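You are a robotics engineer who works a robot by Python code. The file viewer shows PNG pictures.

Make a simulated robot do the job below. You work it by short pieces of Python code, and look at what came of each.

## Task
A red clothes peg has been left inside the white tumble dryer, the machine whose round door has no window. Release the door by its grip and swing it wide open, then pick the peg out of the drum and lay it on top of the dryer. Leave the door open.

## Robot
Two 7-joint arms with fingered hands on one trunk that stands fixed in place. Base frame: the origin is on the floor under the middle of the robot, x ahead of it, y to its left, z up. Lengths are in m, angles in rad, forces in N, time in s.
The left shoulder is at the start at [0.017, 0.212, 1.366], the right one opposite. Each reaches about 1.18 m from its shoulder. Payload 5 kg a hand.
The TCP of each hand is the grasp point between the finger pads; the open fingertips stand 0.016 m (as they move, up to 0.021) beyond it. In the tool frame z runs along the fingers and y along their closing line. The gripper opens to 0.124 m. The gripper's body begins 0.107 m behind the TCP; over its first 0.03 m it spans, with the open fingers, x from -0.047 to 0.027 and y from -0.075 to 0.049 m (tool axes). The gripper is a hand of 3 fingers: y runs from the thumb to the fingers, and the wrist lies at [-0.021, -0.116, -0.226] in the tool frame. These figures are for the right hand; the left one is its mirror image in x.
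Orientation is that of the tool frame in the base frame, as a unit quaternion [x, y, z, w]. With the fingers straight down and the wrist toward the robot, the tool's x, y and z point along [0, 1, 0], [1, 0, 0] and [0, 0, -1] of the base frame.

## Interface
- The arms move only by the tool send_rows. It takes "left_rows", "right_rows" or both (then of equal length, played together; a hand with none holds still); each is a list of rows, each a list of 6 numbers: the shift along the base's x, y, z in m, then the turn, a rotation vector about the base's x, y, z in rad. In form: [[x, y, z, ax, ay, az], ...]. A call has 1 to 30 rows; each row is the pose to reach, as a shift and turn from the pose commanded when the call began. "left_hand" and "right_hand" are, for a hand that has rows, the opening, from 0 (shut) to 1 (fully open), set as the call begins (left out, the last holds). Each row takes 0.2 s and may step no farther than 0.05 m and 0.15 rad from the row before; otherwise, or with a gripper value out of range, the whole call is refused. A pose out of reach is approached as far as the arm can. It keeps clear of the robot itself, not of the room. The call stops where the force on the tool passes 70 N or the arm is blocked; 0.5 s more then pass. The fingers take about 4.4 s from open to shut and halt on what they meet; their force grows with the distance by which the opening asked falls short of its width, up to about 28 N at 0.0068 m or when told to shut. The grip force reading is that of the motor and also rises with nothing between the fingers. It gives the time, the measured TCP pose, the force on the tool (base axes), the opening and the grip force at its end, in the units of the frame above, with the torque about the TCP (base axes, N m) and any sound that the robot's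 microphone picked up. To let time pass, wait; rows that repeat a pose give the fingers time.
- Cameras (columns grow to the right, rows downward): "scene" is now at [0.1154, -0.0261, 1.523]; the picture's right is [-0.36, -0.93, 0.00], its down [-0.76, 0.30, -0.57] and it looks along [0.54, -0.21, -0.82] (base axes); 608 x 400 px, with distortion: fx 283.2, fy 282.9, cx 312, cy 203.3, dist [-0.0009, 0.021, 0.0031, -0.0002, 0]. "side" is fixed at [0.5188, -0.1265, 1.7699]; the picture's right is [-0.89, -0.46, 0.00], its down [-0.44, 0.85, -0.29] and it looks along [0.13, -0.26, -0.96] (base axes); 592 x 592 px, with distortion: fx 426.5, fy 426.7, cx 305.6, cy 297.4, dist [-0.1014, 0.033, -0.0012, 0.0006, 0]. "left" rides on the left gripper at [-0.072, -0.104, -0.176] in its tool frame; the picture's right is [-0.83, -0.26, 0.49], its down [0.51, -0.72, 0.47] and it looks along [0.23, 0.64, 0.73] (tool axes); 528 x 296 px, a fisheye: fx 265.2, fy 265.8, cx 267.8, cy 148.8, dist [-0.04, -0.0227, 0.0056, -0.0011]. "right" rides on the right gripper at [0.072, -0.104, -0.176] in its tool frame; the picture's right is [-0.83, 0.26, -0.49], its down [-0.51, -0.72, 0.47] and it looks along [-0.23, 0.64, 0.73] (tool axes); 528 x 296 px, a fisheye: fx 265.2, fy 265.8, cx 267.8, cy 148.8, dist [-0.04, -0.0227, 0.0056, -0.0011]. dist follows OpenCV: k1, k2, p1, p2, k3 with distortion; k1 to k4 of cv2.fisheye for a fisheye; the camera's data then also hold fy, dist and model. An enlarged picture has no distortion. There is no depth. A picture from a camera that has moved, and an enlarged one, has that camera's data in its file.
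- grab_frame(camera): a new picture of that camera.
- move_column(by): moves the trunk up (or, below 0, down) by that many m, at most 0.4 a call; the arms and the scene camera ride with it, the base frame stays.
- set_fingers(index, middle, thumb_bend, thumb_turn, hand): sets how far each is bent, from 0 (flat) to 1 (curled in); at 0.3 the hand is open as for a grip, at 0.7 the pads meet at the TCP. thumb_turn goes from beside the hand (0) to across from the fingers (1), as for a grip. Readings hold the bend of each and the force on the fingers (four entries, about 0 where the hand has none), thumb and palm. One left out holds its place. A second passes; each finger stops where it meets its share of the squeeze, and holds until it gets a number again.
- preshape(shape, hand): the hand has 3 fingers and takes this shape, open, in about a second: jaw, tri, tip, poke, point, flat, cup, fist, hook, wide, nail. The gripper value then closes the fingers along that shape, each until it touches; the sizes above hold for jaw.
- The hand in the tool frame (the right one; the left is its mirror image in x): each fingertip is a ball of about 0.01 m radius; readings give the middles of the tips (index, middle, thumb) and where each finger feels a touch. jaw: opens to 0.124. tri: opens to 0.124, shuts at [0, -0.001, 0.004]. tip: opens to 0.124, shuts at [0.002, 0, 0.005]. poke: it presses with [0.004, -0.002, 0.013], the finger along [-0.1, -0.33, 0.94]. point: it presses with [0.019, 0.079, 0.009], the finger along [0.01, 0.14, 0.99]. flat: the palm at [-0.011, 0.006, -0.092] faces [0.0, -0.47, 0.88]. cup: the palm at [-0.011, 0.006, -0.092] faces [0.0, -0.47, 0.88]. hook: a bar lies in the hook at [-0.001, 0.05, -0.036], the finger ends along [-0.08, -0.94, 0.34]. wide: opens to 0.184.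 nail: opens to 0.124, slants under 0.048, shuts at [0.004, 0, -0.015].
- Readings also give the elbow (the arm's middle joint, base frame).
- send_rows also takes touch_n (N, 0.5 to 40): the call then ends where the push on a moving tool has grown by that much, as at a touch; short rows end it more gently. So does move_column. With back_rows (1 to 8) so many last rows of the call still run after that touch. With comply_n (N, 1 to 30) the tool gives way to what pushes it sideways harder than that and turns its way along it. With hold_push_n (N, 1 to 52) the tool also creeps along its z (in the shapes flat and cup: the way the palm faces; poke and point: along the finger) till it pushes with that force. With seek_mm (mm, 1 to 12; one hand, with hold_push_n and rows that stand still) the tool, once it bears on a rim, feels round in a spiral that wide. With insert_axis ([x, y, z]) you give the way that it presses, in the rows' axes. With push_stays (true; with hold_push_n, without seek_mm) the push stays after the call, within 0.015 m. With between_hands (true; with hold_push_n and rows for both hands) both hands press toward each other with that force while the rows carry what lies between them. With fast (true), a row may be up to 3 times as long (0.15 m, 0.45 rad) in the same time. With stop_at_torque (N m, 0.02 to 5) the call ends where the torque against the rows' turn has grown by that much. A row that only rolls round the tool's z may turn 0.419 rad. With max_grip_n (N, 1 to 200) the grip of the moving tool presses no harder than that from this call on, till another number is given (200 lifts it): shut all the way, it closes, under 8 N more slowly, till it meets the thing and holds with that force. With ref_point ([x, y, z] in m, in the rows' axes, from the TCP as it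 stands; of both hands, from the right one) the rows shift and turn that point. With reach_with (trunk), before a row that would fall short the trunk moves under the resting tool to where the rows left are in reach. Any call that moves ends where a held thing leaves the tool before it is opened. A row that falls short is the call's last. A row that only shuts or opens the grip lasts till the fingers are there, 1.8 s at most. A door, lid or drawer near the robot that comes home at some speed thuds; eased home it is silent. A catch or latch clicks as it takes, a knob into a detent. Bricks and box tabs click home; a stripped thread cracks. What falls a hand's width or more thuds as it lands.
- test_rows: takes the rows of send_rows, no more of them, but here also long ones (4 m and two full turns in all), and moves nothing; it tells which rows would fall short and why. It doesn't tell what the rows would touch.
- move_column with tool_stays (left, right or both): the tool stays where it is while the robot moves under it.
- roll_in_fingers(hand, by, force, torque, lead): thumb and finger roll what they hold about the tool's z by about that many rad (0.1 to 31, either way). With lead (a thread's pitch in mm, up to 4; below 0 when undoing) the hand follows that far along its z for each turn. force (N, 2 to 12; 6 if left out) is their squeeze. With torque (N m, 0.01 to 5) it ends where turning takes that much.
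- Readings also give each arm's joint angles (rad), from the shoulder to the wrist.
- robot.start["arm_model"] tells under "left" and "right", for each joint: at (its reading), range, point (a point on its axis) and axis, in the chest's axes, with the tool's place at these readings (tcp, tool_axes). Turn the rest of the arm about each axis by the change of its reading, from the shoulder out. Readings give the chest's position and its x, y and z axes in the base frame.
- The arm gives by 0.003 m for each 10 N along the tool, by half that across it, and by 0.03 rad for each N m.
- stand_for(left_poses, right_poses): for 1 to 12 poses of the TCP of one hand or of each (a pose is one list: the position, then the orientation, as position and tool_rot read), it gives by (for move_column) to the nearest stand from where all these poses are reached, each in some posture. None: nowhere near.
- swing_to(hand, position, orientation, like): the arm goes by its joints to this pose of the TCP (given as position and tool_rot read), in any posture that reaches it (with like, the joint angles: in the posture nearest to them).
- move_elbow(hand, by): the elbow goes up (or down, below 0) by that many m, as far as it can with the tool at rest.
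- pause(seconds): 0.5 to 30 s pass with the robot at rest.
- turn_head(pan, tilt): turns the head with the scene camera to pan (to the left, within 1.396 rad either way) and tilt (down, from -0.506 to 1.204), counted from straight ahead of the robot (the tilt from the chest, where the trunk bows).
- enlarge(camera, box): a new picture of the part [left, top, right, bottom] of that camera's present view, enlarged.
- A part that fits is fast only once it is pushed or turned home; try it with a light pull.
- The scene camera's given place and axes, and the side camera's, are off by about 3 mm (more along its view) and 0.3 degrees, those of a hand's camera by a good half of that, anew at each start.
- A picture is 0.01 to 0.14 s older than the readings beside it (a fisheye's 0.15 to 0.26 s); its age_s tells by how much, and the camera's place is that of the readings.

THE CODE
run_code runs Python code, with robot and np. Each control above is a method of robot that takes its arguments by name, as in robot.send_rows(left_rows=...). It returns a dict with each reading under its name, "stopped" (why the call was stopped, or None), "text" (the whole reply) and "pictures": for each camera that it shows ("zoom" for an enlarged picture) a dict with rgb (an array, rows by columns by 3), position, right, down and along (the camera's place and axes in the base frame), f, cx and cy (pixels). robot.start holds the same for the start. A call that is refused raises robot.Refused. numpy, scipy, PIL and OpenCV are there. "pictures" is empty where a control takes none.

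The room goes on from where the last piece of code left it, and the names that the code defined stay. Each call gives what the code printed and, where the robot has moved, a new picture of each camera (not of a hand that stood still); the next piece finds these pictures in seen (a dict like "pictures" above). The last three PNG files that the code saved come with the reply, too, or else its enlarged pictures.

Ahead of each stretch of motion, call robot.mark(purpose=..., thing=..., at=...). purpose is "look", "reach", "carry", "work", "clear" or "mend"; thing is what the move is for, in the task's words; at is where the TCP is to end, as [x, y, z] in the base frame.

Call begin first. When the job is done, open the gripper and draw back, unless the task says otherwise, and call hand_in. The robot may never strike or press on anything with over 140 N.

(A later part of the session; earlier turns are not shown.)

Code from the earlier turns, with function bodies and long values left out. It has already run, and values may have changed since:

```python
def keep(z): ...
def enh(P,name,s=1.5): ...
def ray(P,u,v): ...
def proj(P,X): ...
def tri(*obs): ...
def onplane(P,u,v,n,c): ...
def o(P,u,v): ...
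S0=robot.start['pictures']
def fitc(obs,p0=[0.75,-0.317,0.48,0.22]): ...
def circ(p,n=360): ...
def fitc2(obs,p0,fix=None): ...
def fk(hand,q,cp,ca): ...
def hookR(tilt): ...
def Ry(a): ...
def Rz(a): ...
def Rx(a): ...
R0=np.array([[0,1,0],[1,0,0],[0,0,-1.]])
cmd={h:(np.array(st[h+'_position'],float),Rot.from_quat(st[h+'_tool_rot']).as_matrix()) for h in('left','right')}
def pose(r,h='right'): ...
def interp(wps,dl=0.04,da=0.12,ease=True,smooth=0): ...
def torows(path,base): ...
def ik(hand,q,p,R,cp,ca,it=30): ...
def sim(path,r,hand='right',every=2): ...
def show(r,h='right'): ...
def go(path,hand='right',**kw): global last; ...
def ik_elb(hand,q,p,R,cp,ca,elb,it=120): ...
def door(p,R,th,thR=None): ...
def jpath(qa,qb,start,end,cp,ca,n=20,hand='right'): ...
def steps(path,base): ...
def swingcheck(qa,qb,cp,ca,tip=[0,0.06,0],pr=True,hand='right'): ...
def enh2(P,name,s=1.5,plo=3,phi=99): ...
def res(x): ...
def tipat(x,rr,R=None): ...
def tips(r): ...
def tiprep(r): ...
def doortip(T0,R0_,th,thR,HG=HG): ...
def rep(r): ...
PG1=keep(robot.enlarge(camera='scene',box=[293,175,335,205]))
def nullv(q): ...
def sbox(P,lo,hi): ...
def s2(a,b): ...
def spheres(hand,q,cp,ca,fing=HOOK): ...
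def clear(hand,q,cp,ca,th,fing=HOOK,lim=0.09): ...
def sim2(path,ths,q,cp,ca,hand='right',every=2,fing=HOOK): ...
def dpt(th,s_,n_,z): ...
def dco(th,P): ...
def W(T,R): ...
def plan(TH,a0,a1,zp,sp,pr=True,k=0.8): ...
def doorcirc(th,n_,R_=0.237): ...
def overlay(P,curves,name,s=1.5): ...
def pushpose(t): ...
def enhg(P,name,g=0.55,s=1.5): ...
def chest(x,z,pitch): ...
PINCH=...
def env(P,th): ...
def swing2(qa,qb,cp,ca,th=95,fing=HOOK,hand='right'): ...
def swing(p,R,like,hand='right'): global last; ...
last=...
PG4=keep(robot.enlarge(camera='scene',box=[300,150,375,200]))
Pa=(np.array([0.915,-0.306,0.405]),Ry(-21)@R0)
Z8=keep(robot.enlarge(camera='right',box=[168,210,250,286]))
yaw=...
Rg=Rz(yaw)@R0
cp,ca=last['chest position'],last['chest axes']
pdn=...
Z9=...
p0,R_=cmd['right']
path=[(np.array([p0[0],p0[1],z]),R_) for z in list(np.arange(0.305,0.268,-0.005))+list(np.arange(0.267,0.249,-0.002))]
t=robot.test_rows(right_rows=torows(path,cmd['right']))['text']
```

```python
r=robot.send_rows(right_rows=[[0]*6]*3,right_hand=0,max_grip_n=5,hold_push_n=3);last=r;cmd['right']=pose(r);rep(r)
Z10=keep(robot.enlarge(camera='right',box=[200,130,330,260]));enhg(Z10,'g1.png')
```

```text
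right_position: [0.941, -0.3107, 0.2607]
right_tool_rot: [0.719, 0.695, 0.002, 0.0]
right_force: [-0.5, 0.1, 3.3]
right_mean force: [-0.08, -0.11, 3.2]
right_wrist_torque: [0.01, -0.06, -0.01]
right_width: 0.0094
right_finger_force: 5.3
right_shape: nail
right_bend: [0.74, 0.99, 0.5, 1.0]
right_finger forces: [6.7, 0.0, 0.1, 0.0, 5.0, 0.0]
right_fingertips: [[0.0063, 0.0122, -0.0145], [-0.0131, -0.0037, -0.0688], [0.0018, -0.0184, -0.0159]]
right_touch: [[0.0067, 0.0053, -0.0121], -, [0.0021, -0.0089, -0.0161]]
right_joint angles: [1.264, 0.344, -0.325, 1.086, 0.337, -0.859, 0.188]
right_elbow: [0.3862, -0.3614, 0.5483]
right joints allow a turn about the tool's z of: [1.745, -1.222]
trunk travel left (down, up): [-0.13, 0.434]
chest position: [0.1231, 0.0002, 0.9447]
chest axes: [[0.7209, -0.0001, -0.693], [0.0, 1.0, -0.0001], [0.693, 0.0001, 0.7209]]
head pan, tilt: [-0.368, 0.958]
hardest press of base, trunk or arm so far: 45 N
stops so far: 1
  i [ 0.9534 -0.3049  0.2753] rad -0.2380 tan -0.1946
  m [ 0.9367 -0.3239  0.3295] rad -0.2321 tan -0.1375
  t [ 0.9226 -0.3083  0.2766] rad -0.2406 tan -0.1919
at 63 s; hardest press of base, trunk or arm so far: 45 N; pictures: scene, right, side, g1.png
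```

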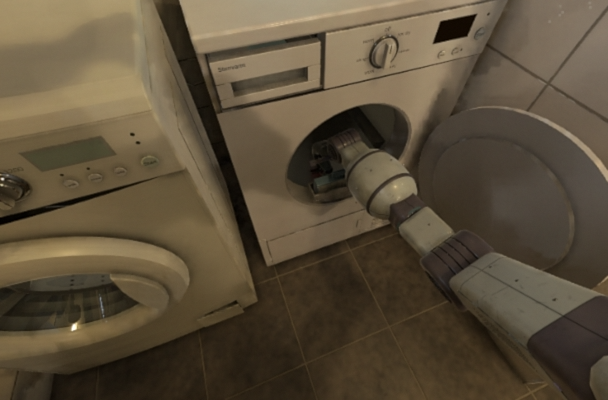

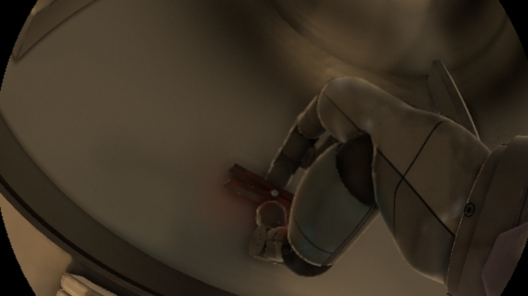

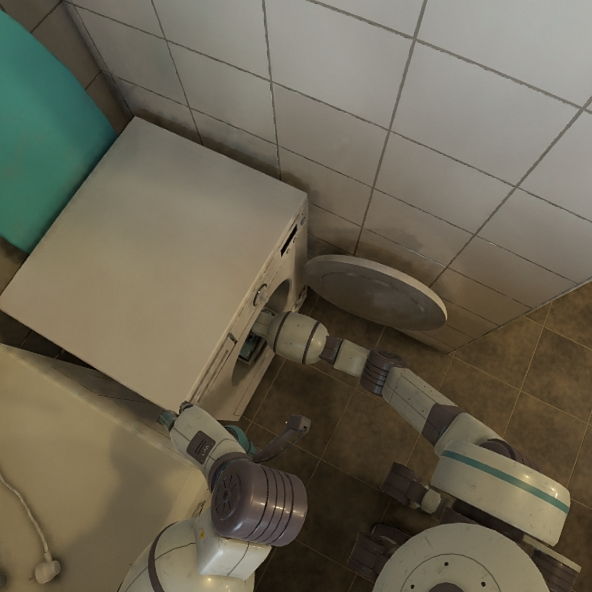

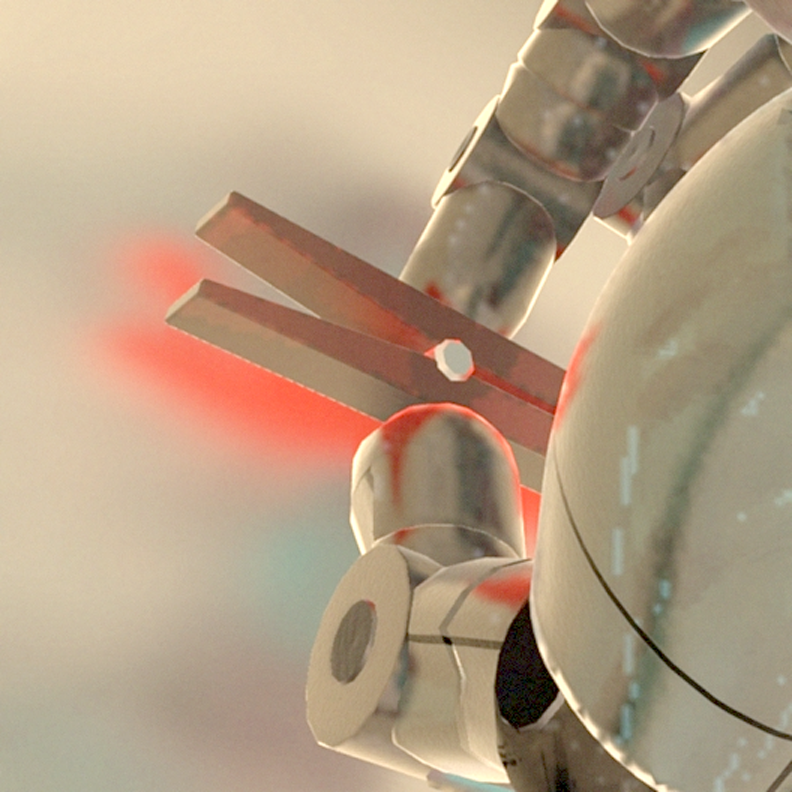

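```python
p0,R_=cmd['right'];zgrip=p0[2]
path=[(p0+[0,0,dz],R_) for dz in (0.004,0.011,0.019,0.027,0.035,0.043,0.05)]
robot.mark(purpose='carry',thing='red clothes peg',at=[0.92,-0.30,0.85])
r=go(path);rep(r)
Z11=keep(robot.enlarge(camera='right',box=[200,130,330,260]));enhg(Z11,'g1.png')
cp,ca=last['chest position'],last['chest axes']
Pout=(np.array([0.655,-0.255,0.50]),Ry(-25)@R0)
pout=interp([cmd['right'],(np.array([0.937,-0.308,0.337]),Rz(yaw)@Ry(-6)@R0),Pa,(np.array([0.845,-0.306,0.472]),Ry(-35)@R0),(np.array([0.75,-0.295,0.48]),Ry(-31)@R0),Pout],dl=0.024,da=0.08,smooth=2)
q=sim2(pout,95,last['right_joint angles'],cp,ca,fing=PINCH,every=1)
print(len(pout),robot.test_rows(right_rows=torows(pout,cmd['right']))['text'])
```

```text
right_position: [0.9418, -0.3118, 0.3078]
right_tool_rot: [0.719, 0.695, 0.001, 0.001]
right_force: [-0.2, 0.3, -0.4]
right_wrist_torque: [0.01, 0.0, 0.03]
right_width: 0.0092
right_finger_force: 5.8
right_shape: nail
right_bend: [0.74, 0.99, 0.5, 1.0]
right_finger forces: [4.4, 0.0, 0.0, 0.0, 4.3, 0.0]
right_fingertips: [[0.0064, 0.0132, -0.0151], [-0.0131, -0.0037, -0.0688], [0.0018, -0.0184, -0.0159]]
right_touch: [[0.0053, 0.0049, -0.0151], -, [0.0029, -0.0091, -0.0159]]
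right_joint angles: [1.26, 0.368, -0.312, 1.201, 0.34, -0.965, 0.208]
right_elbow: [0.3866, -0.3708, 0.5517]
right joints allow a turn about the tool's z of: [1.92, -1.396]
trunk travel left (down, up): [-0.13, 0.434]
chest position: [0.1233, 0.0001, 0.9447]
chest axes: [[0.7208, 0.0, -0.6932], [0.0, 1.0, 0.0], [0.6932, 0.0, 0.7208]]
head pan, tilt: [-0.368, 0.958]
hardest press of base, trunk or arm so far: 45 N
stops so far: 1
  i [ 0.9552 -0.3059  0.3229] rad -0.2186 tan -0.1510
  m [ 0.9375 -0.3248  0.3766] rad -0.2129 tan -0.0944
  t [ 0.9234 -0.3094  0.3236] rad -0.2215 tan -0.1489
0 [ 0.94 -0.31  0.32] [ 1.24  0.38 -0.3   1.26  0.32 -0.96  0.23] e0.000 elb [ 0.37 -0.38  0.55] dryer:fing 0.041 filter:fing 0.052
1 [ 0.93 -0.31  0.34] [ 1.19  0.39 -0.29  1.35  0.29 -0.92  0.26] e0.000 elb [ 0.35 -0.38  0.54] dryer:fore0.00 0.043 filter:fing 0.047
2 [ 0.93 -0.31  0.36] [ 1.14  0.41 -0.27  1.43  0.27 -0.88  0.27] e0.000 elb [ 0.33 -0.39  0.53] dryer:fore0.00 0.035 filter:fing 0.046
3 [ 0.92 -0.31  0.38] [ 1.09  0.42 -0.25  1.51  0.25 -0.83  0.29] e0.000 elb [ 0.31 -0.4   0.53] dryer:fore0.00 0.029 filter:fing 0.042
4 [ 0.91 -0.31  0.4 ] [ 1.04  0.43 -0.23  1.59  0.22 -0.78  0.3 ] e0.000 elb [ 0.29 -0.41  0.52] dryer:fore0.00 0.032 filter:fing 0.036
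5 [ 0.9  -0.31  0.42] [ 0.99  0.44 -0.2   1.66  0.19 -0.75  0.32] e0.000 elb [ 0.27 -0.41  0.51] dryer:fore0.00 0.039 filter:fing 0.030
6 [ 0.88 -0.31  0.44] [ 0.94  0.44 -0.17  1.74  0.16 -0.72  0.34] e0.000 elb [ 0.25 -0.41  0.51] dryer:fore0.00 0.054 filter:fing 0.031
7 [ 0.86 -0.31  0.45] [ 0.88  0.44 -0.14  1.81  0.12 -0.68  0.36] e0.000 elb [ 0.22 -0.41  0.5 ] dryer:fore0.00 0.073 filter:fing 0.033
8 [ 0.84 -0.31  0.47] [ 0.82  0.43 -0.11  1.87  0.09 -0.63  0.37] e0.000 elb [ 0.2  -0.41  0.5 ] dryer:palm 0.073 filter:fing 0.031
9 [ 0.82 -0.3   0.47] [ 0.78  0.44 -0.09  1.93  0.09 -0.67  0.38] e0.000 elb [ 0.18 -0.41  0.5 ] dryer:palm 0.066 filter:fing 0.035
10 [ 0.8  -0.3   0.48] [ 0.73  0.45 -0.08  1.99  0.09 -0.7   0.38] e0.000 elb [ 0.16 -0.42  0.5 ] dryer:palm 0.064 filter:fing 0.041
11 [ 0.78 -0.3   0.48] [ 0.69  0.45 -0.07  2.04  0.09 -0.74  0.39] e0.000 elb [ 0.14 -0.42  0.5 ] dryer:palm 0.067 filter:fing 0.053
12 [ 0.75 -0.29  0.48] [ 0.65  0.46 -0.06  2.1   0.08 -0.77  0.39] e0.000 elb [ 0.12 -0.42  0.5 ] dryer:palm 0.067 filter:fing 0.071
13 [ 0.73 -0.29  0.48] [ 0.61  0.46 -0.05  2.16  0.08 -0.81  0.4 ] e0.000 elb [ 0.11 -0.42  0.5 ] dryer:palm 0.070 filter:fing 0.082
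14 [ 0.71 -0.28  0.49] [ 0.58  0.45 -0.05  2.21  0.07 -0.86  0.4 ] e0.000 elb [ 0.09 -0.42  0.5 ] dryer:palm 0.075
15 [ 0.69 -0.27  0.49] [ 0.55  0.45 -0.05  2.26  0.07 -0.91  0.41] e0.000 elb [ 0.08 -0.42  0.5 ] dryer:palm 0.084
16 [ 0.67 -0.26  0.5 ] [ 0.53  0.45 -0.05  2.31  0.06 -0.96  0.41] e0.000 elb [ 0.07 -0.42  0.5 ] 
17 [ 0.66 -0.26  0.5 ] [ 0.51  0.44 -0.06  2.34  0.05 -0.98  0.41] e0.000 elb [ 0.06 -0.41  0.5 ] 
18 every row is in reach
right fingertips at the last pose, as now bent (base frame): [[0.66, -0.25, 0.517], [0.623, -0.269, 0.56], [0.632, -0.254, 0.505]]
at 65 s; hardest press of base, trunk or arm so far: 45 N; pictures: scene, right, side, g1.png
```

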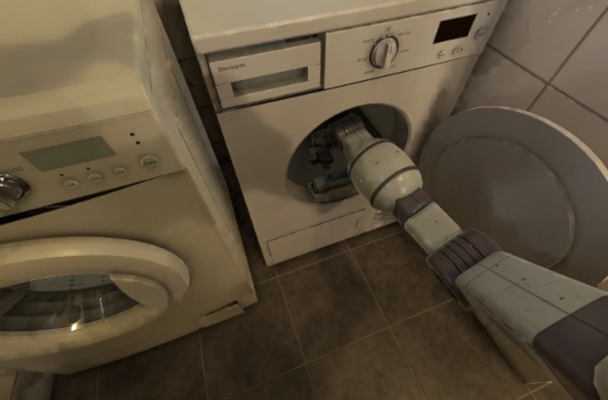

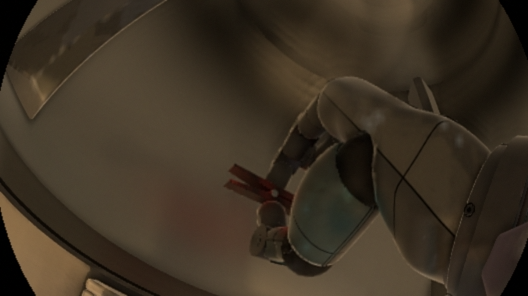

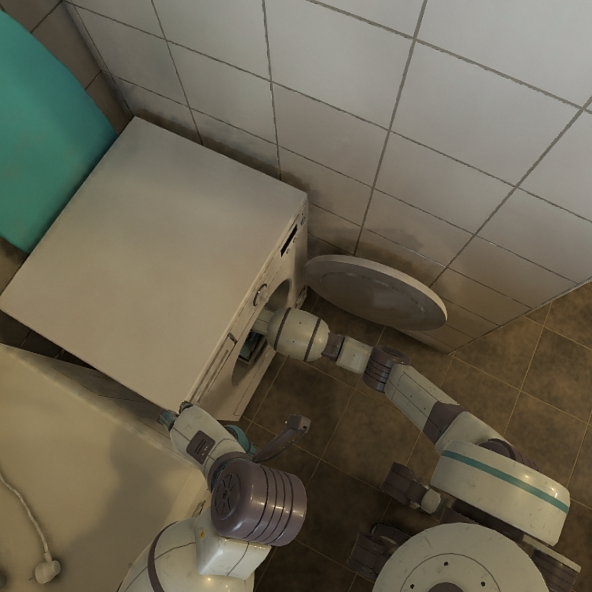

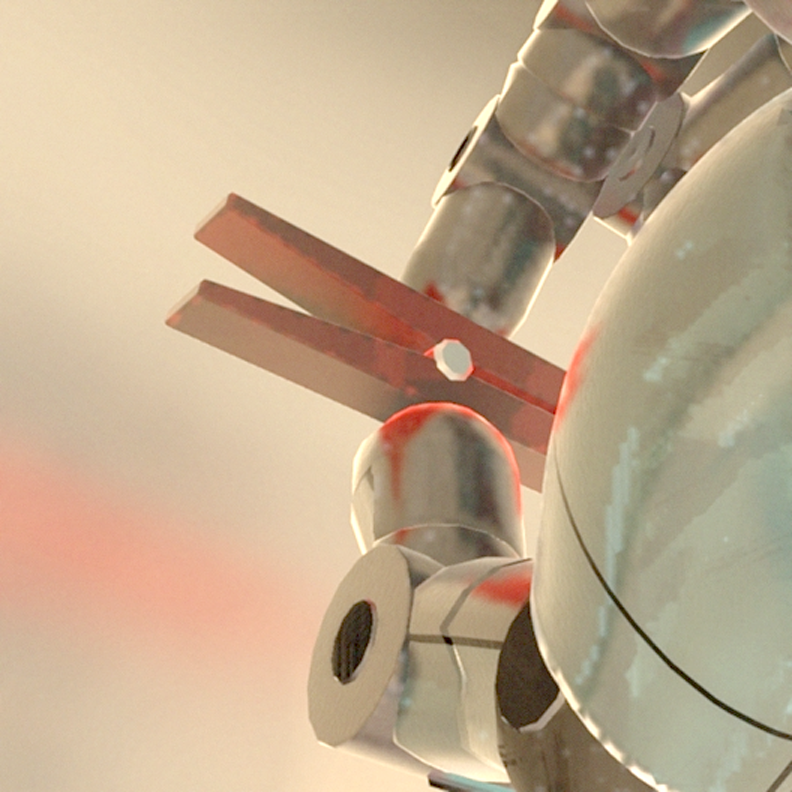

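```python
robot.mark(purpose='carry',thing='red clothes peg',at=[0.92,-0.28,0.85])
r=go(pout);rep(r)
Z11=keep(robot.enlarge(camera='right',box=[200,130,330,260]));enhg(Z11,'g1.png')
q=last['right_joint angles'];p0,R_=cmd['right']
for dz,x,pt_ in ((0.08,0.102,40),(0.17,0.078,35),(0.28,0.043,25),(0.4,0.005,12.5)):
    ch=chest(x,0.947+dz,pt_)
    q=sim2([(p0+[0,0,dz],R_)],95,q,*ch,fing=PINCH)
```

```text
right_position: [0.6548, -0.2567, 0.4982]
right_tool_rot: [0.692, 0.689, 0.153, 0.154]
right_force: [0.8, -0.4, -0.7]
right_wrist_torque: [0.0, -0.01, -0.05]
right_width: 0.0093
right_finger_force: 5.1
right_shape: nail
right_bend: [0.74, 0.99, 0.5, 1.0]
right_finger forces: [4.1, 0.1, 0.0, 0.0, 4.1, 0.0]
right_fingertips: [[0.0064, 0.0132, -0.0151], [-0.0131, -0.0037, -0.0688], [0.0033, -0.0173, -0.0159]]
right_touch: [[0.0058, 0.0044, -0.0151], -, [0.0044, -0.0093, -0.0158]]
right_joint angles: [0.497, 0.429, -0.047, 2.344, 0.047, -0.976, 0.405]
right_elbow: [0.0579, -0.4104, 0.502]
right joints allow a turn about the tool's z of: [0.524, -5.061]
trunk travel left (down, up): [-0.13, 0.434]
chest position: [0.1233, 0.0001, 0.9448]
chest axes: [[0.7208, 0.0, -0.6931], [0.0, 1.0, 0.0], [0.6931, 0.0, 0.7208]]
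head pan, tilt: [-0.368, 0.958]
hardest press of base, trunk or arm so far: 45 N
stops so far: 1
  i [ 0.6604 -0.2503  0.5175] rad -0.0855 tan 0.0013
  m [ 0.6222 -0.2696  0.559 ] rad -0.0853 tan 0.0471
  t [ 0.6324 -0.2533  0.5053] rad -0.0934 tan -0.0084
0 [ 0.66 -0.26  0.58] [ 0.49  0.43 -0.07  2.3   0.06 -0.98  0.4 ] e0.000 elb [ 0.06 -0.41  0.58] dryer:fing 0.057
0 [ 0.66 -0.26  0.67] [ 0.45  0.43 -0.08  2.25  0.07 -0.99  0.4 ] e0.000 elb [ 0.06 -0.41  0.67] dryer:fing 0.050 knob:fing 0.056
0 [ 0.66 -0.26  0.78] [ 0.35  0.43 -0.11  2.18  0.08 -0.98  0.39] e0.000 elb [ 0.06 -0.41  0.78] dryer:fing 0.050 knob:fing 0.049
0 [ 0.66 -0.26  0.9 ] [ 0.21  0.43 -0.14  2.1   0.09 -0.97  0.39] e0.000 elb [ 0.06 -0.41  0.91]
at 69 s; hardest press of base, trunk or arm so far: 45 N; pictures: scene, right, side, g1.png
```

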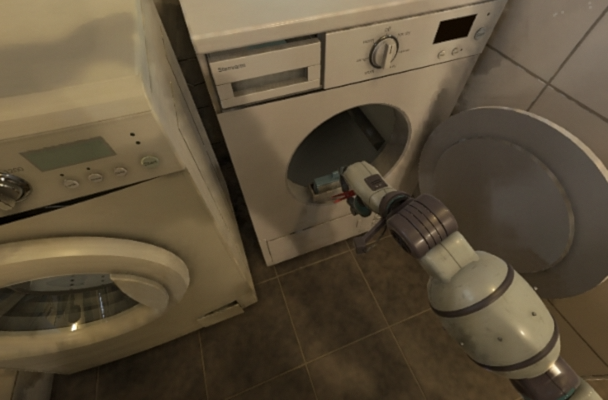

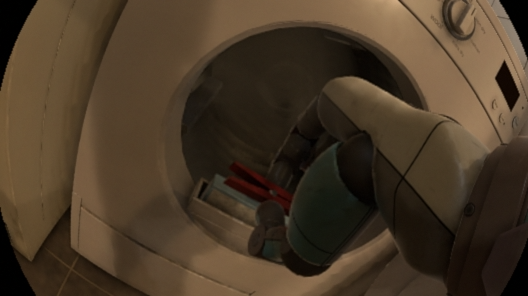

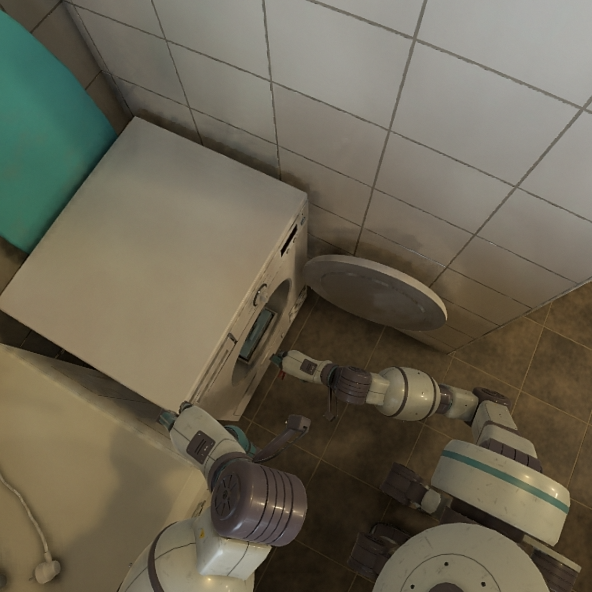

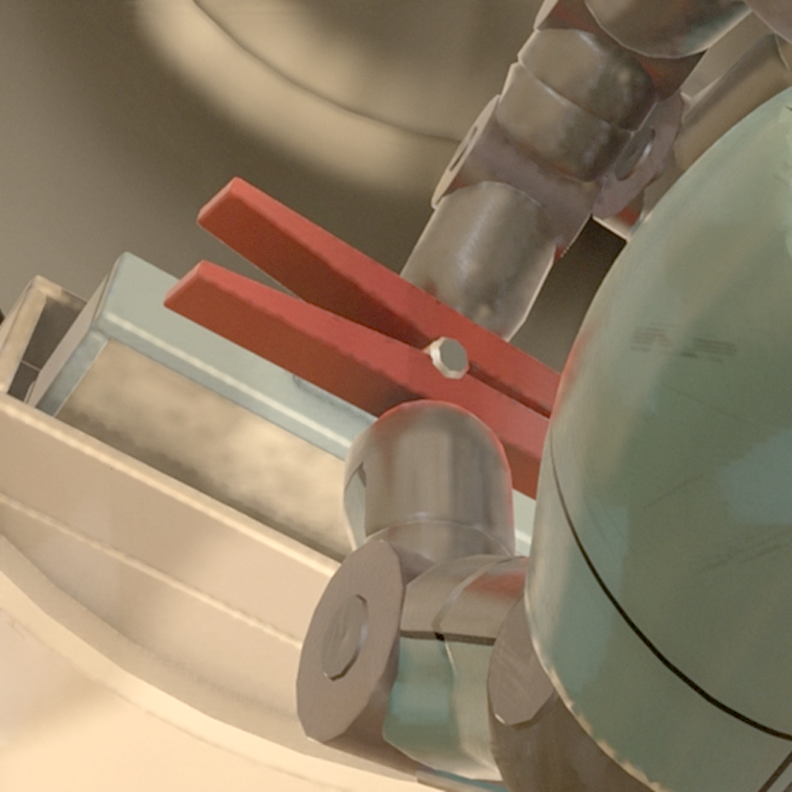

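```python
robot.mark(purpose='carry',thing='red clothes peg',at=[0.92,-0.28,0.85])
r=robot.move_column(by=0.4,tool_stays='left');last=r;print(r['text']);cmd['right']=pose(r);cmd['left']=pose(r,'left')
Z11=keep(robot.enlarge(camera='right',box=[200,130,330,260]));enhg(Z11,'g1.png')
cp,ca=last['chest position'],last['chest axes']
Ptop=np.array([0.92,-0.28,0.868])
ptop=interp([cmd['right'],(np.array([0.86,-0.275,0.905]),Ry(-4)@R0),(np.array([0.912,-0.28,0.89]),R0),(Ptop,R0)],dl=0.026,da=0.08,smooth=1)
q=sim2(ptop,95,last['right_joint angles'],cp,ca,fing=PINCH,every=1)
print(len(ptop),robot.test_rows(right_rows=torows(ptop+[(Ptop-[0,0,0.025],R0)],cmd['right']))['text'])
```

```text
time: 75.9
left_position: [0.6392, -0.0511, 1.0339]
left_tool_rot: [0.707, 0.707, 0.0, 0.0]
left_force: [-0.3, 0.1, 0.3]
left_wrist_torque: [0.01, -0.02, 0.01]
left_width: 0.1235
left_finger_force: 0.0
left_shape: jaw
left_bend: [0.3, 0.3, 0.3, 0.97]
left_finger forces: [0.1, 0.0, 0.1, 0.1, 0.0, 0.1]
left_fingertips: [[-0.0087, 0.0712, 0.0036], [0.0158, 0.0707, 0.005], [0.0002, -0.0724, 0.0023]]
left_joint angles: [1.745, 0.496, -1.676, 2.012, 0.799, -1.464, 1.593]
left_elbow: [0.4683, 0.4094, 1.3071]
right_position: [0.6538, -0.2554, 0.8977]
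right_tool_rot: [0.692, 0.689, 0.152, 0.154]
right_force: [0.2, -1.2, -0.1]
right_wrist_torque: [0.0, 0.04, -0.02]
right_width: 0.0092
right_finger_force: 5.1
right_shape: nail
right_bend: [0.74, 0.99, 0.5, 1.0]
right_finger forces: [4.1, 0.0, 0.0, 0.0, 4.1, 0.0]
right_fingertips: [[0.0064, 0.0132, -0.0151], [-0.0131, -0.0037, -0.0688], [0.0014, -0.0178, -0.0157]]
right_touch: [[0.005, 0.0052, -0.0148], -, [0.0037, -0.0081, -0.0152]]
right_joint angles: [0.216, 0.342, -0.075, 2.107, 0.089, -0.965, 0.291]
right_elbow: [0.0499, -0.3713, 0.8921]
trunk travel left (down, up): [-0.53, 0.034]
chest position: [0.0122, -0.0006, 1.3505]
chest axes: [[0.9683, 0.0, -0.25], [0.0, 1.0, 0.0], [0.25, 0.0, 0.9683]]
head pan, tilt: [-0.368, 0.958]
hardest press of base, trunk or arm so far: 45 N
stops so far: 1
0 [ 0.67 -0.26  0.9 ] [ 0.26  0.34 -0.09  2.07  0.11 -1.    0.29] e0.000 elb [ 0.07 -0.37  0.89] dryer:fing 0.077
1 [ 0.69 -0.26  0.9 ] [ 0.34  0.35 -0.1   2.02  0.14 -1.05  0.28] e0.000 elb [ 0.1  -0.37  0.9 ] dryer:fing 0.059
2 [ 0.72 -0.26  0.9 ] [ 0.41  0.35 -0.12  1.95  0.17 -1.1   0.26] e0.000 elb [ 0.14 -0.37  0.91] dryer:fing 0.043
3 [ 0.74 -0.26  0.9 ] [ 0.49  0.35 -0.13  1.88  0.2  -1.14  0.25] e0.000 elb [ 0.17 -0.37  0.92] dryer:fing 0.037
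4 [ 0.77 -0.27  0.9 ] [ 0.57  0.35 -0.15  1.79  0.22 -1.18  0.23] e0.000 elb [ 0.2  -0.37  0.93] dryer:fing 0.030
5 [ 0.8  -0.27  0.9 ] [ 0.64  0.34 -0.17  1.71  0.24 -1.21  0.21] e0.000 elb [ 0.24 -0.37  0.94] dryer:fing 0.029
6 [ 0.82 -0.27  0.9 ] [ 0.72  0.33 -0.18  1.61  0.26 -1.24  0.19] e0.000 elb [ 0.27 -0.36  0.95] dryer:fing 0.031
7 [ 0.85 -0.27  0.9 ] [ 0.79  0.32 -0.2   1.5   0.28 -1.25  0.17] e0.000 elb [ 0.3  -0.36  0.97] dryer:fing 0.032
8 [ 0.87 -0.28  0.9 ] [ 0.86  0.3  -0.21  1.39  0.29 -1.25  0.15] e0.000 elb [ 0.32 -0.35  0.99] dryer:fing 0.029
9 [ 0.9  -0.28  0.89] [ 0.93  0.29 -0.22  1.27  0.3  -1.23  0.13] e0.000 elb [ 0.35 -0.34  1.01] dryer:fing 0.022
10 [ 0.91 -0.28  0.88] [ 0.97  0.27 -0.23  1.17  0.3  -1.2   0.11] e0.000 elb [ 0.36 -0.33  1.02] dryer:fing 0.011
11 [ 0.92 -0.28  0.87] [ 0.98  0.26 -0.23  1.12  0.3  -1.16  0.1 ] e0.000 elb [ 0.37 -0.33  1.02] dryer:fing -0.002
12 every row is in reach
right fingertips at the last pose, as now bent (base frame): [[0.934, -0.275, 0.858], [0.918, -0.294, 0.912], [0.903, -0.279, 0.859]]
at 76 s; hardest press of base, trunk or arm so far: 45 N; pictures: scene, right, side, g1.png
```

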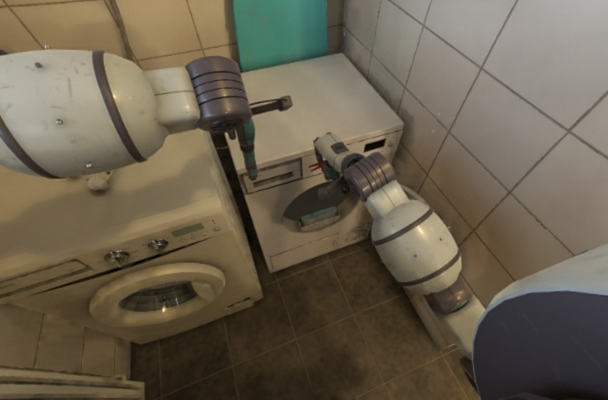

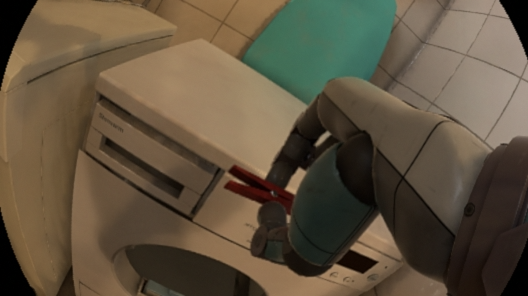

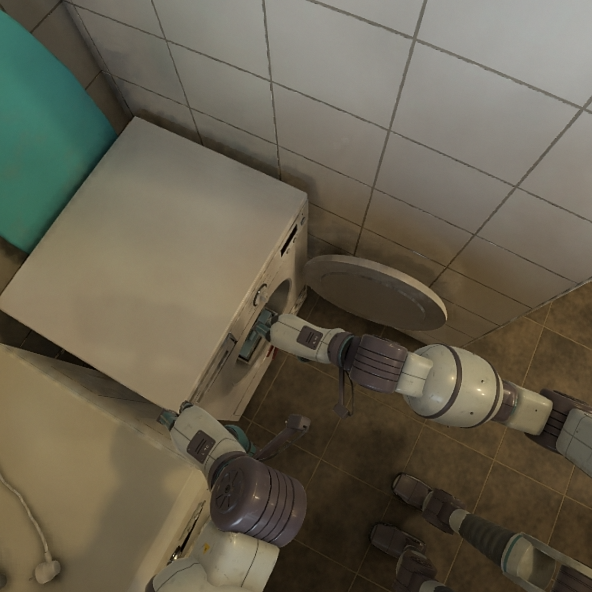

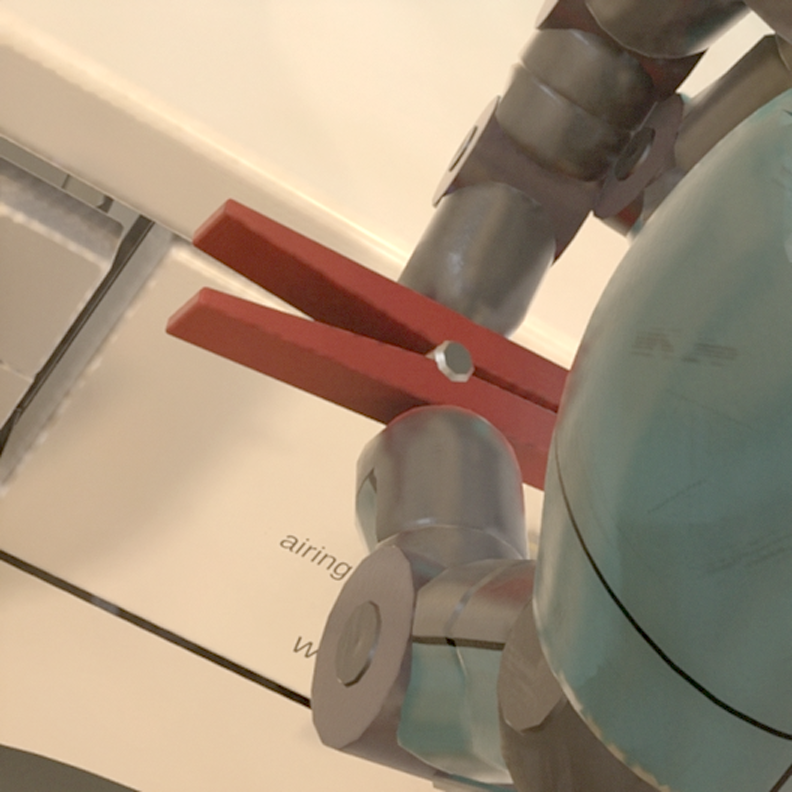

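```python
robot.mark(purpose='carry',thing='red clothes peg',at=[0.92,-0.28,0.85])
r=go(ptop);print(r['stopped'],r['right_position'],r['right_width'])
if r['stopped'] is None:
    path=[(np.array([0.92,-0.28,z]),R0) for z in np.r_[0.864,0.861,np.arange(0.858,0.837,-0.002)]]
    r=go(path,touch_n=2.5);rep(r)
Z11=keep(robot.enlarge(camera='right',box=[200,130,330,260]));enhg(Z11,'g1.png',g=1)
u,v=proj(robot.grab_frame(camera='left')['pictures']['left'],[0.92,-0.28,0.865])[0]
Z12=keep(robot.enlarge(camera='left',box=[int(u-35),int(v-35),int(u+35),int(v+35)]));enhg(Z12,'g2.png',g=1)
```

```text
None [0.9223, -0.281, 0.8676] 0.0093
right_position: [0.921, -0.2816, 0.8554]
right_tool_rot: [0.706, 0.708, -0.001, 0.0]
right_force: [-1.0, -0.8, 1.0]
right_wrist_torque: [0.02, 0.0, -0.02]
right_width: 0.0096
right_finger_force: 5.1
right_shape: nail
right_bend: [0.74, 0.99, 0.5, 1.0]
right_finger forces: [5.3, 0.0, 0.0, 0.0, 4.4, 0.0]
right_fingertips: [[0.0065, 0.0124, -0.0145], [-0.0131, -0.0037, -0.0688], [0.003, -0.0175, -0.0157]]
right_touch: [[0.0056, 0.0053, -0.0138], -, [0.0047, -0.0101, -0.0158]]
right_joint angles: [0.979, 0.258, -0.23, 1.096, 0.298, -1.134, 0.086]
right_elbow: [0.3657, -0.3254, 1.0206]
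right joints allow a turn about the tool's z of: [1.571, -1.047]
trunk travel left (down, up): [-0.529, 0.034]
chest position: [0.012, -0.0005, 1.3505]
chest axes: [[0.9683, 0.0, -0.2499], [0.0, 1.0, -0.0001], [0.2499, 0.0001, 0.9683]]
head pan, tilt: [-0.368, 0.958]
hardest press of base, trunk or arm so far: 45 N
stops so far: 1
stopped in row 8 (right hand): the force on the tool changed by as much as was asked; the commanded pose now lies on the row's line, as far along as the tool got
  i [ 0.9334 -0.275   0.8699] rad 0.0421 tan 0.3307
  m [ 0.9174 -0.2946  0.9242] rad 0.0476 tan 0.3882
  t [ 0.9035 -0.2786  0.8711] rad 0.0394 tan 0.3334
at 81 s; hardest press of base, trunk or arm so far: 45 N; pictures: scene, right, side, g1.png, g2.png
```

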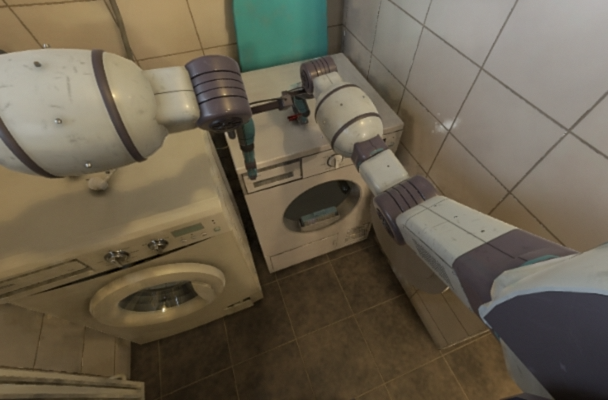

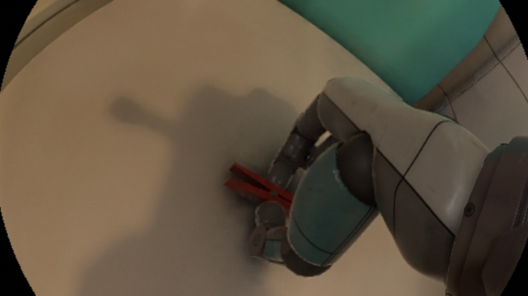

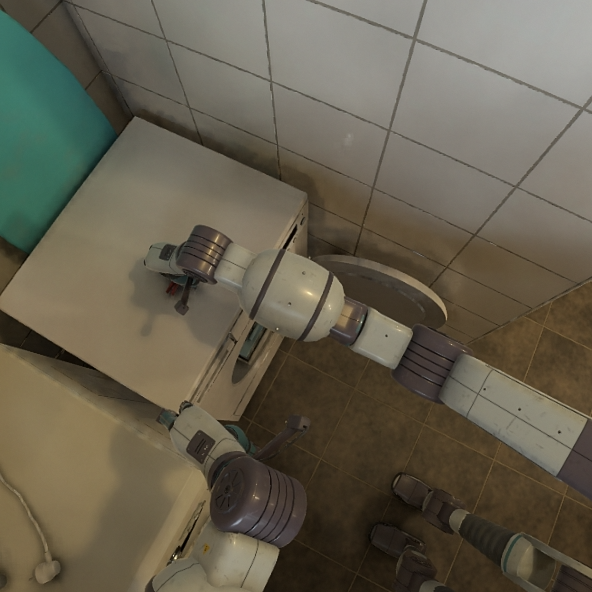

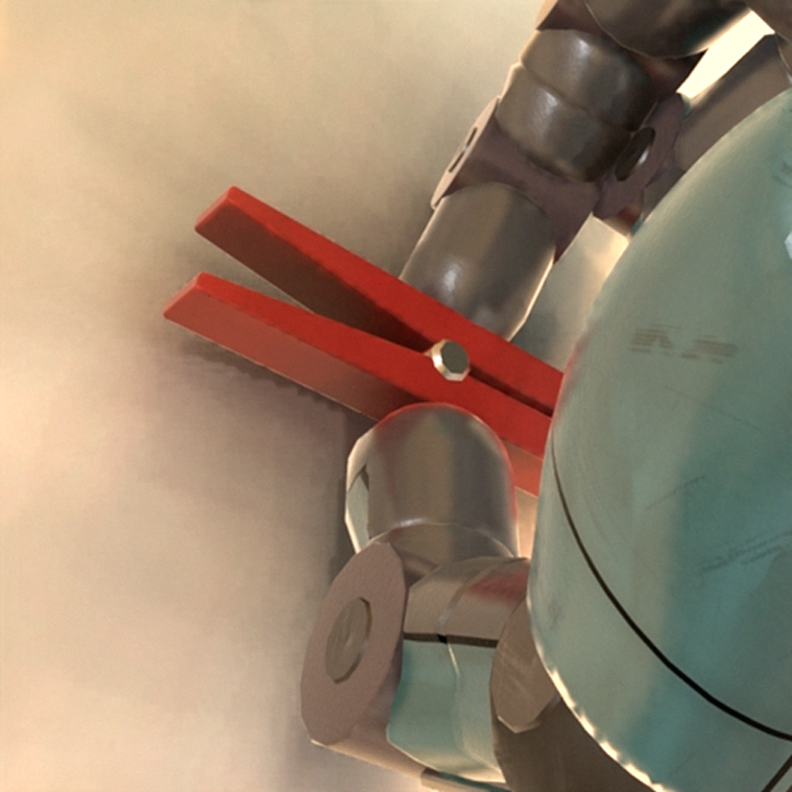

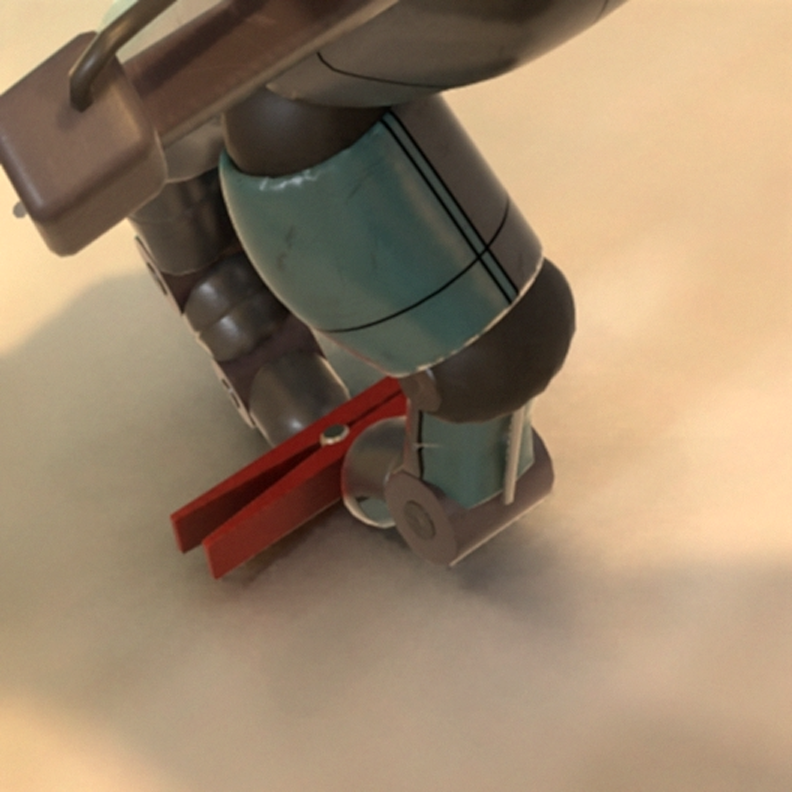

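```python
p0,R_=cmd['right'];cp,ca=last['chest position'],last['chest axes']
Pend=np.array([0.74,-0.31,0.99])
pb_=interp([cmd['right'],(p0+[0,0,0.03],R_),(p0+[-0.02,-0.003,0.075],R_),(Pend,Ry(-8)@R_)],dl=0.02,smooth=1)
q=sim2(pb_,95,last['right_joint angles'],cp,ca,fing=PINCH,every=3)
robot.mark(purpose='clear',thing='red clothes peg',at=list(map(float,Pend)))
r=robot.send_rows(right_rows=[[0]*6],right_hand=0.28);last=r;print(r['stopped'],r['right_width'],r['right_finger forces'],r['right_force'],r['right_position'])
t=robot.test_rows(right_rows=torows(pb_,cmd['right']))['text'];print(t)
if t.startswith('every') and r['right_width']>0.025:
    r=go(pb_,right_hand=0.8);rep(r)
u,v=proj(S0['side'],[0.92,-0.28,0.865])[0]
Z13=keep(robot.enlarge(camera='side',box=[int(u-40),int(v-40),int(u+40),int(v+40)]));enhg(Z13,'g1.png',g=1)
Z14=keep(robot.enlarge(camera='scene',box=[225,85,465,285]));enhg(Z14,'g2.png',g=0.8)
K2=keep(robot.enlarge(camera='side',box=[270,220,490,440]));overlay(K2,[(doorcirc(95,-0.009),(255,0,0))],'g3.png')
```

```text
0 [ 0.92 -0.28  0.87] [ 0.99  0.26 -0.23  1.11  0.3  -1.16  0.09] e0.000 elb [ 0.37 -0.33  1.02] dryer:fing -0.002
3 [ 0.9  -0.28  0.92] [ 0.98  0.29 -0.22  1.25  0.31 -1.28  0.11] e0.000 elb [ 0.36 -0.34  1.02] dryer:fing 0.049
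6 [ 0.86 -0.29  0.95] [ 0.88  0.33 -0.19  1.47  0.32 -1.36  0.14] e0.000 elb [ 0.33 -0.36  1.  ] dryer:fing 0.076
9 [ 0.8  -0.3   0.97] [ 0.77  0.38 -0.14  1.68  0.34 -1.41  0.17] e0.000 elb [ 0.28 -0.38  0.97] 
12 [ 0.75 -0.31  0.99] [ 0.66  0.42 -0.09  1.86  0.36 -1.45  0.2 ] e0.000 elb [ 0.24 -0.4   0.96] 
13 [ 0.74 -0.31  0.99] [ 0.64  0.43 -0.08  1.9   0.36 -1.45  0.2 ] e0.000 elb [ 0.23 -0.41  0.96] 
None 0.0344 [0.9, 0.0, 0.1, 0.0, 0.0, 0.1] [0.1, -0.3, 0.7] [0.9211, -0.2816, 0.8553]
every row is in reach
right fingertips at the last pose, as now bent (base frame): [[0.765, -0.305, 1.008], [0.727, -0.322, 1.05], [0.712, -0.306, 1.003]]
right_position: [0.7397, -0.3089, 0.9894]
right_tool_rot: [0.707, 0.704, 0.047, 0.05]
right_force: [-0.5, -0.1, 0.5]
right_wrist_torque: [0.01, -0.01, 0.01]
right_width: 0.1024
right_finger_force: 0.1
right_shape: nail
right_bend: [0.37, 0.93, 0.38, 0.98]
right_finger forces: [0.0, 0.1, 0.1, 0.1, 0.0, 0.1]
right_fingertips: [[0.0004, 0.0591, 0.0061], [-0.0126, -0.0041, -0.0572], [-0.0001, -0.0596, 0.0037]]
right_joint angles: [0.641, 0.422, -0.079, 1.904, 0.353, -1.456, 0.204]
right_elbow: [0.2302, -0.4057, 0.953]
right joints allow a turn about the tool's z of: [1.92, -3.665]
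trunk travel left (down, up): [-0.529, 0.034]
chest position: [0.0121, -0.0006, 1.3506]
chest axes: [[0.9683, 0.0, -0.2497], [0.0, 1.0, 0.0], [0.2497, 0.0, 0.9683]]
head pan, tilt: [-0.368, 0.958]
hardest press of base, trunk or arm so far: 45 N
stops so far: 1
  i [ 0.7991 -0.3088  0.9914] rad 0.0634 tan 0.4551
  m [ 0.7278 -0.3212  1.0455] rad 0.0752 tan 0.5094
  t [ 0.6812 -0.3088  0.9776] rad 0.0575 tan 0.4426
at 87 s; hardest press of base, trunk or arm so far: 45 N; pictures: scene, right, side, g1.png, g2.png, g3.png
```

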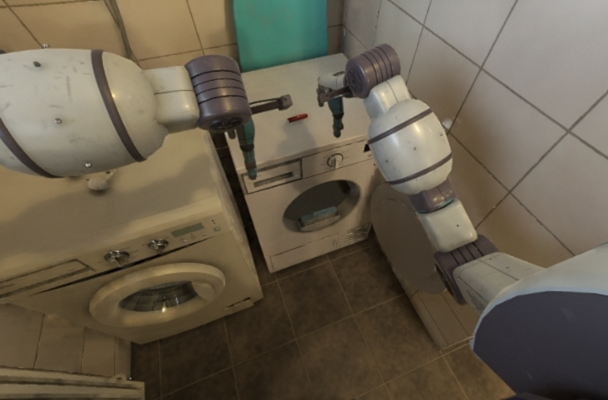

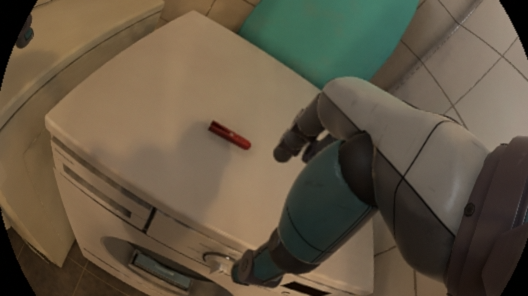

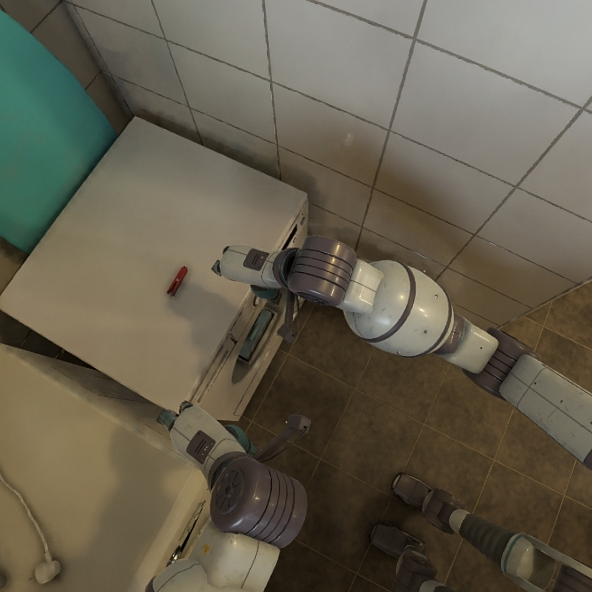

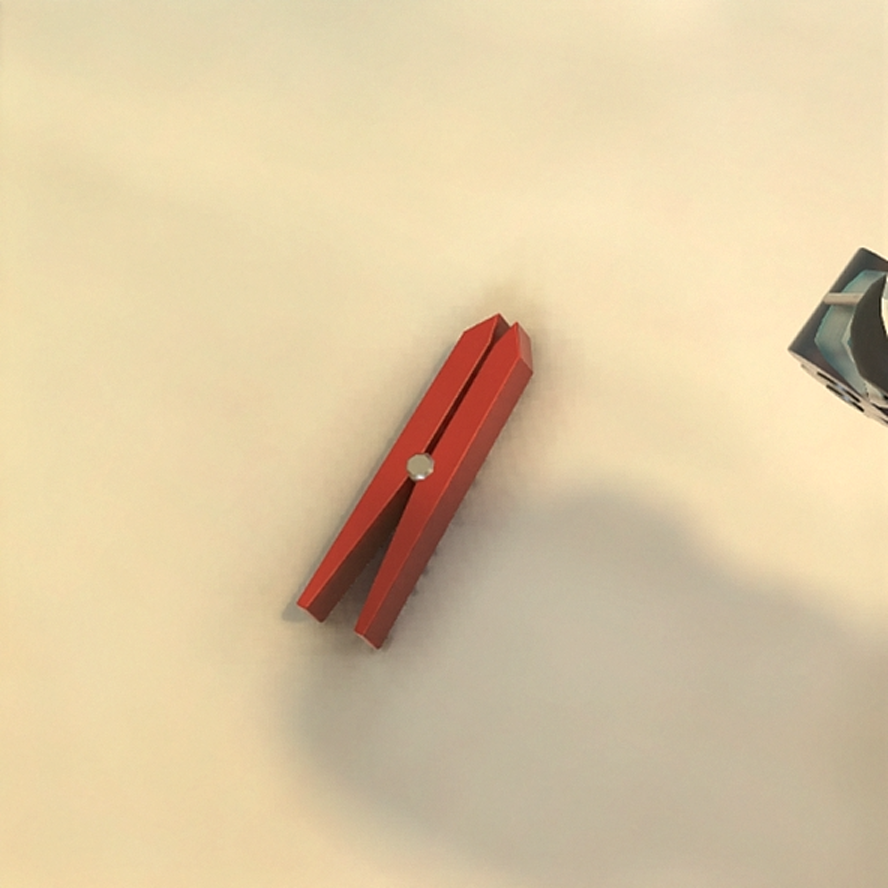

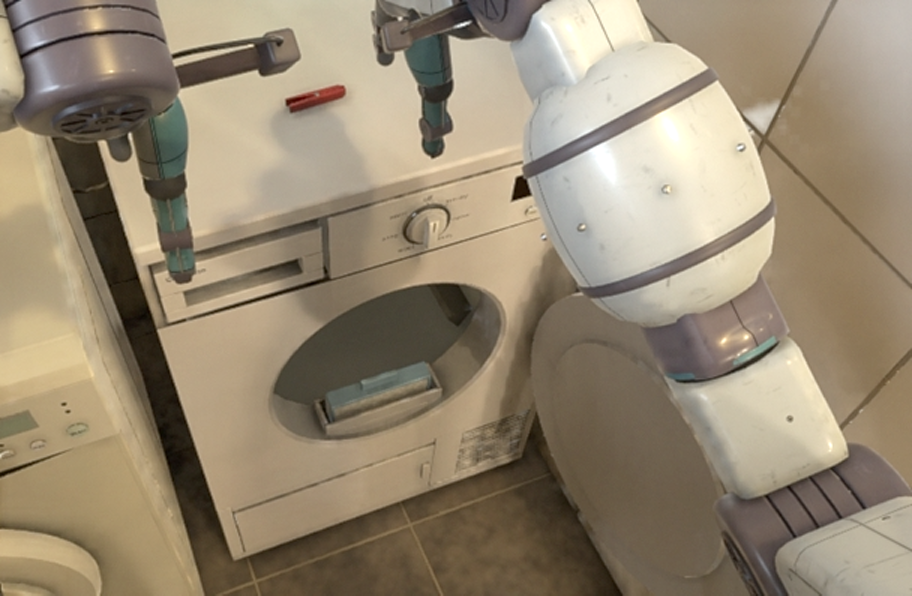

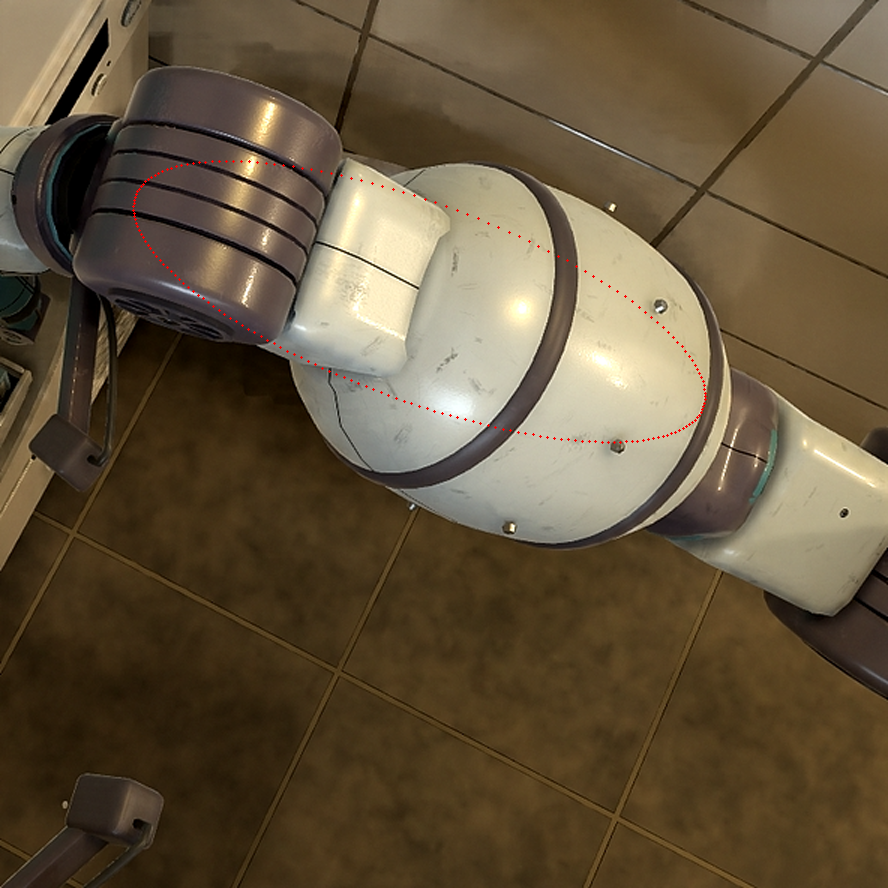

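```python
overlay(Z14,[(doorcirc(95,-0.009),(255,0,0))],'g1.png')
print('peg',tri(o(Z13,420,466),o(Z14,317,93)))
```

```text
peg (array([ 0.9232, -0.2752,  0.8648]), [0.0014, 0.0014])
at 87 s; hardest press of base, trunk or arm so far: 45 N; pictures: g1.png
```

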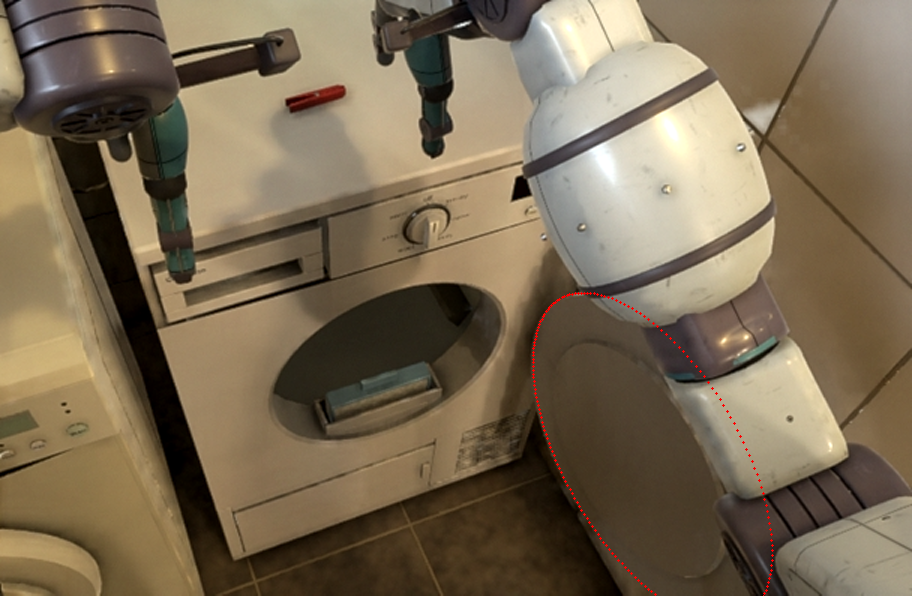

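Request:
hand_in()

```text
Handed in.
```

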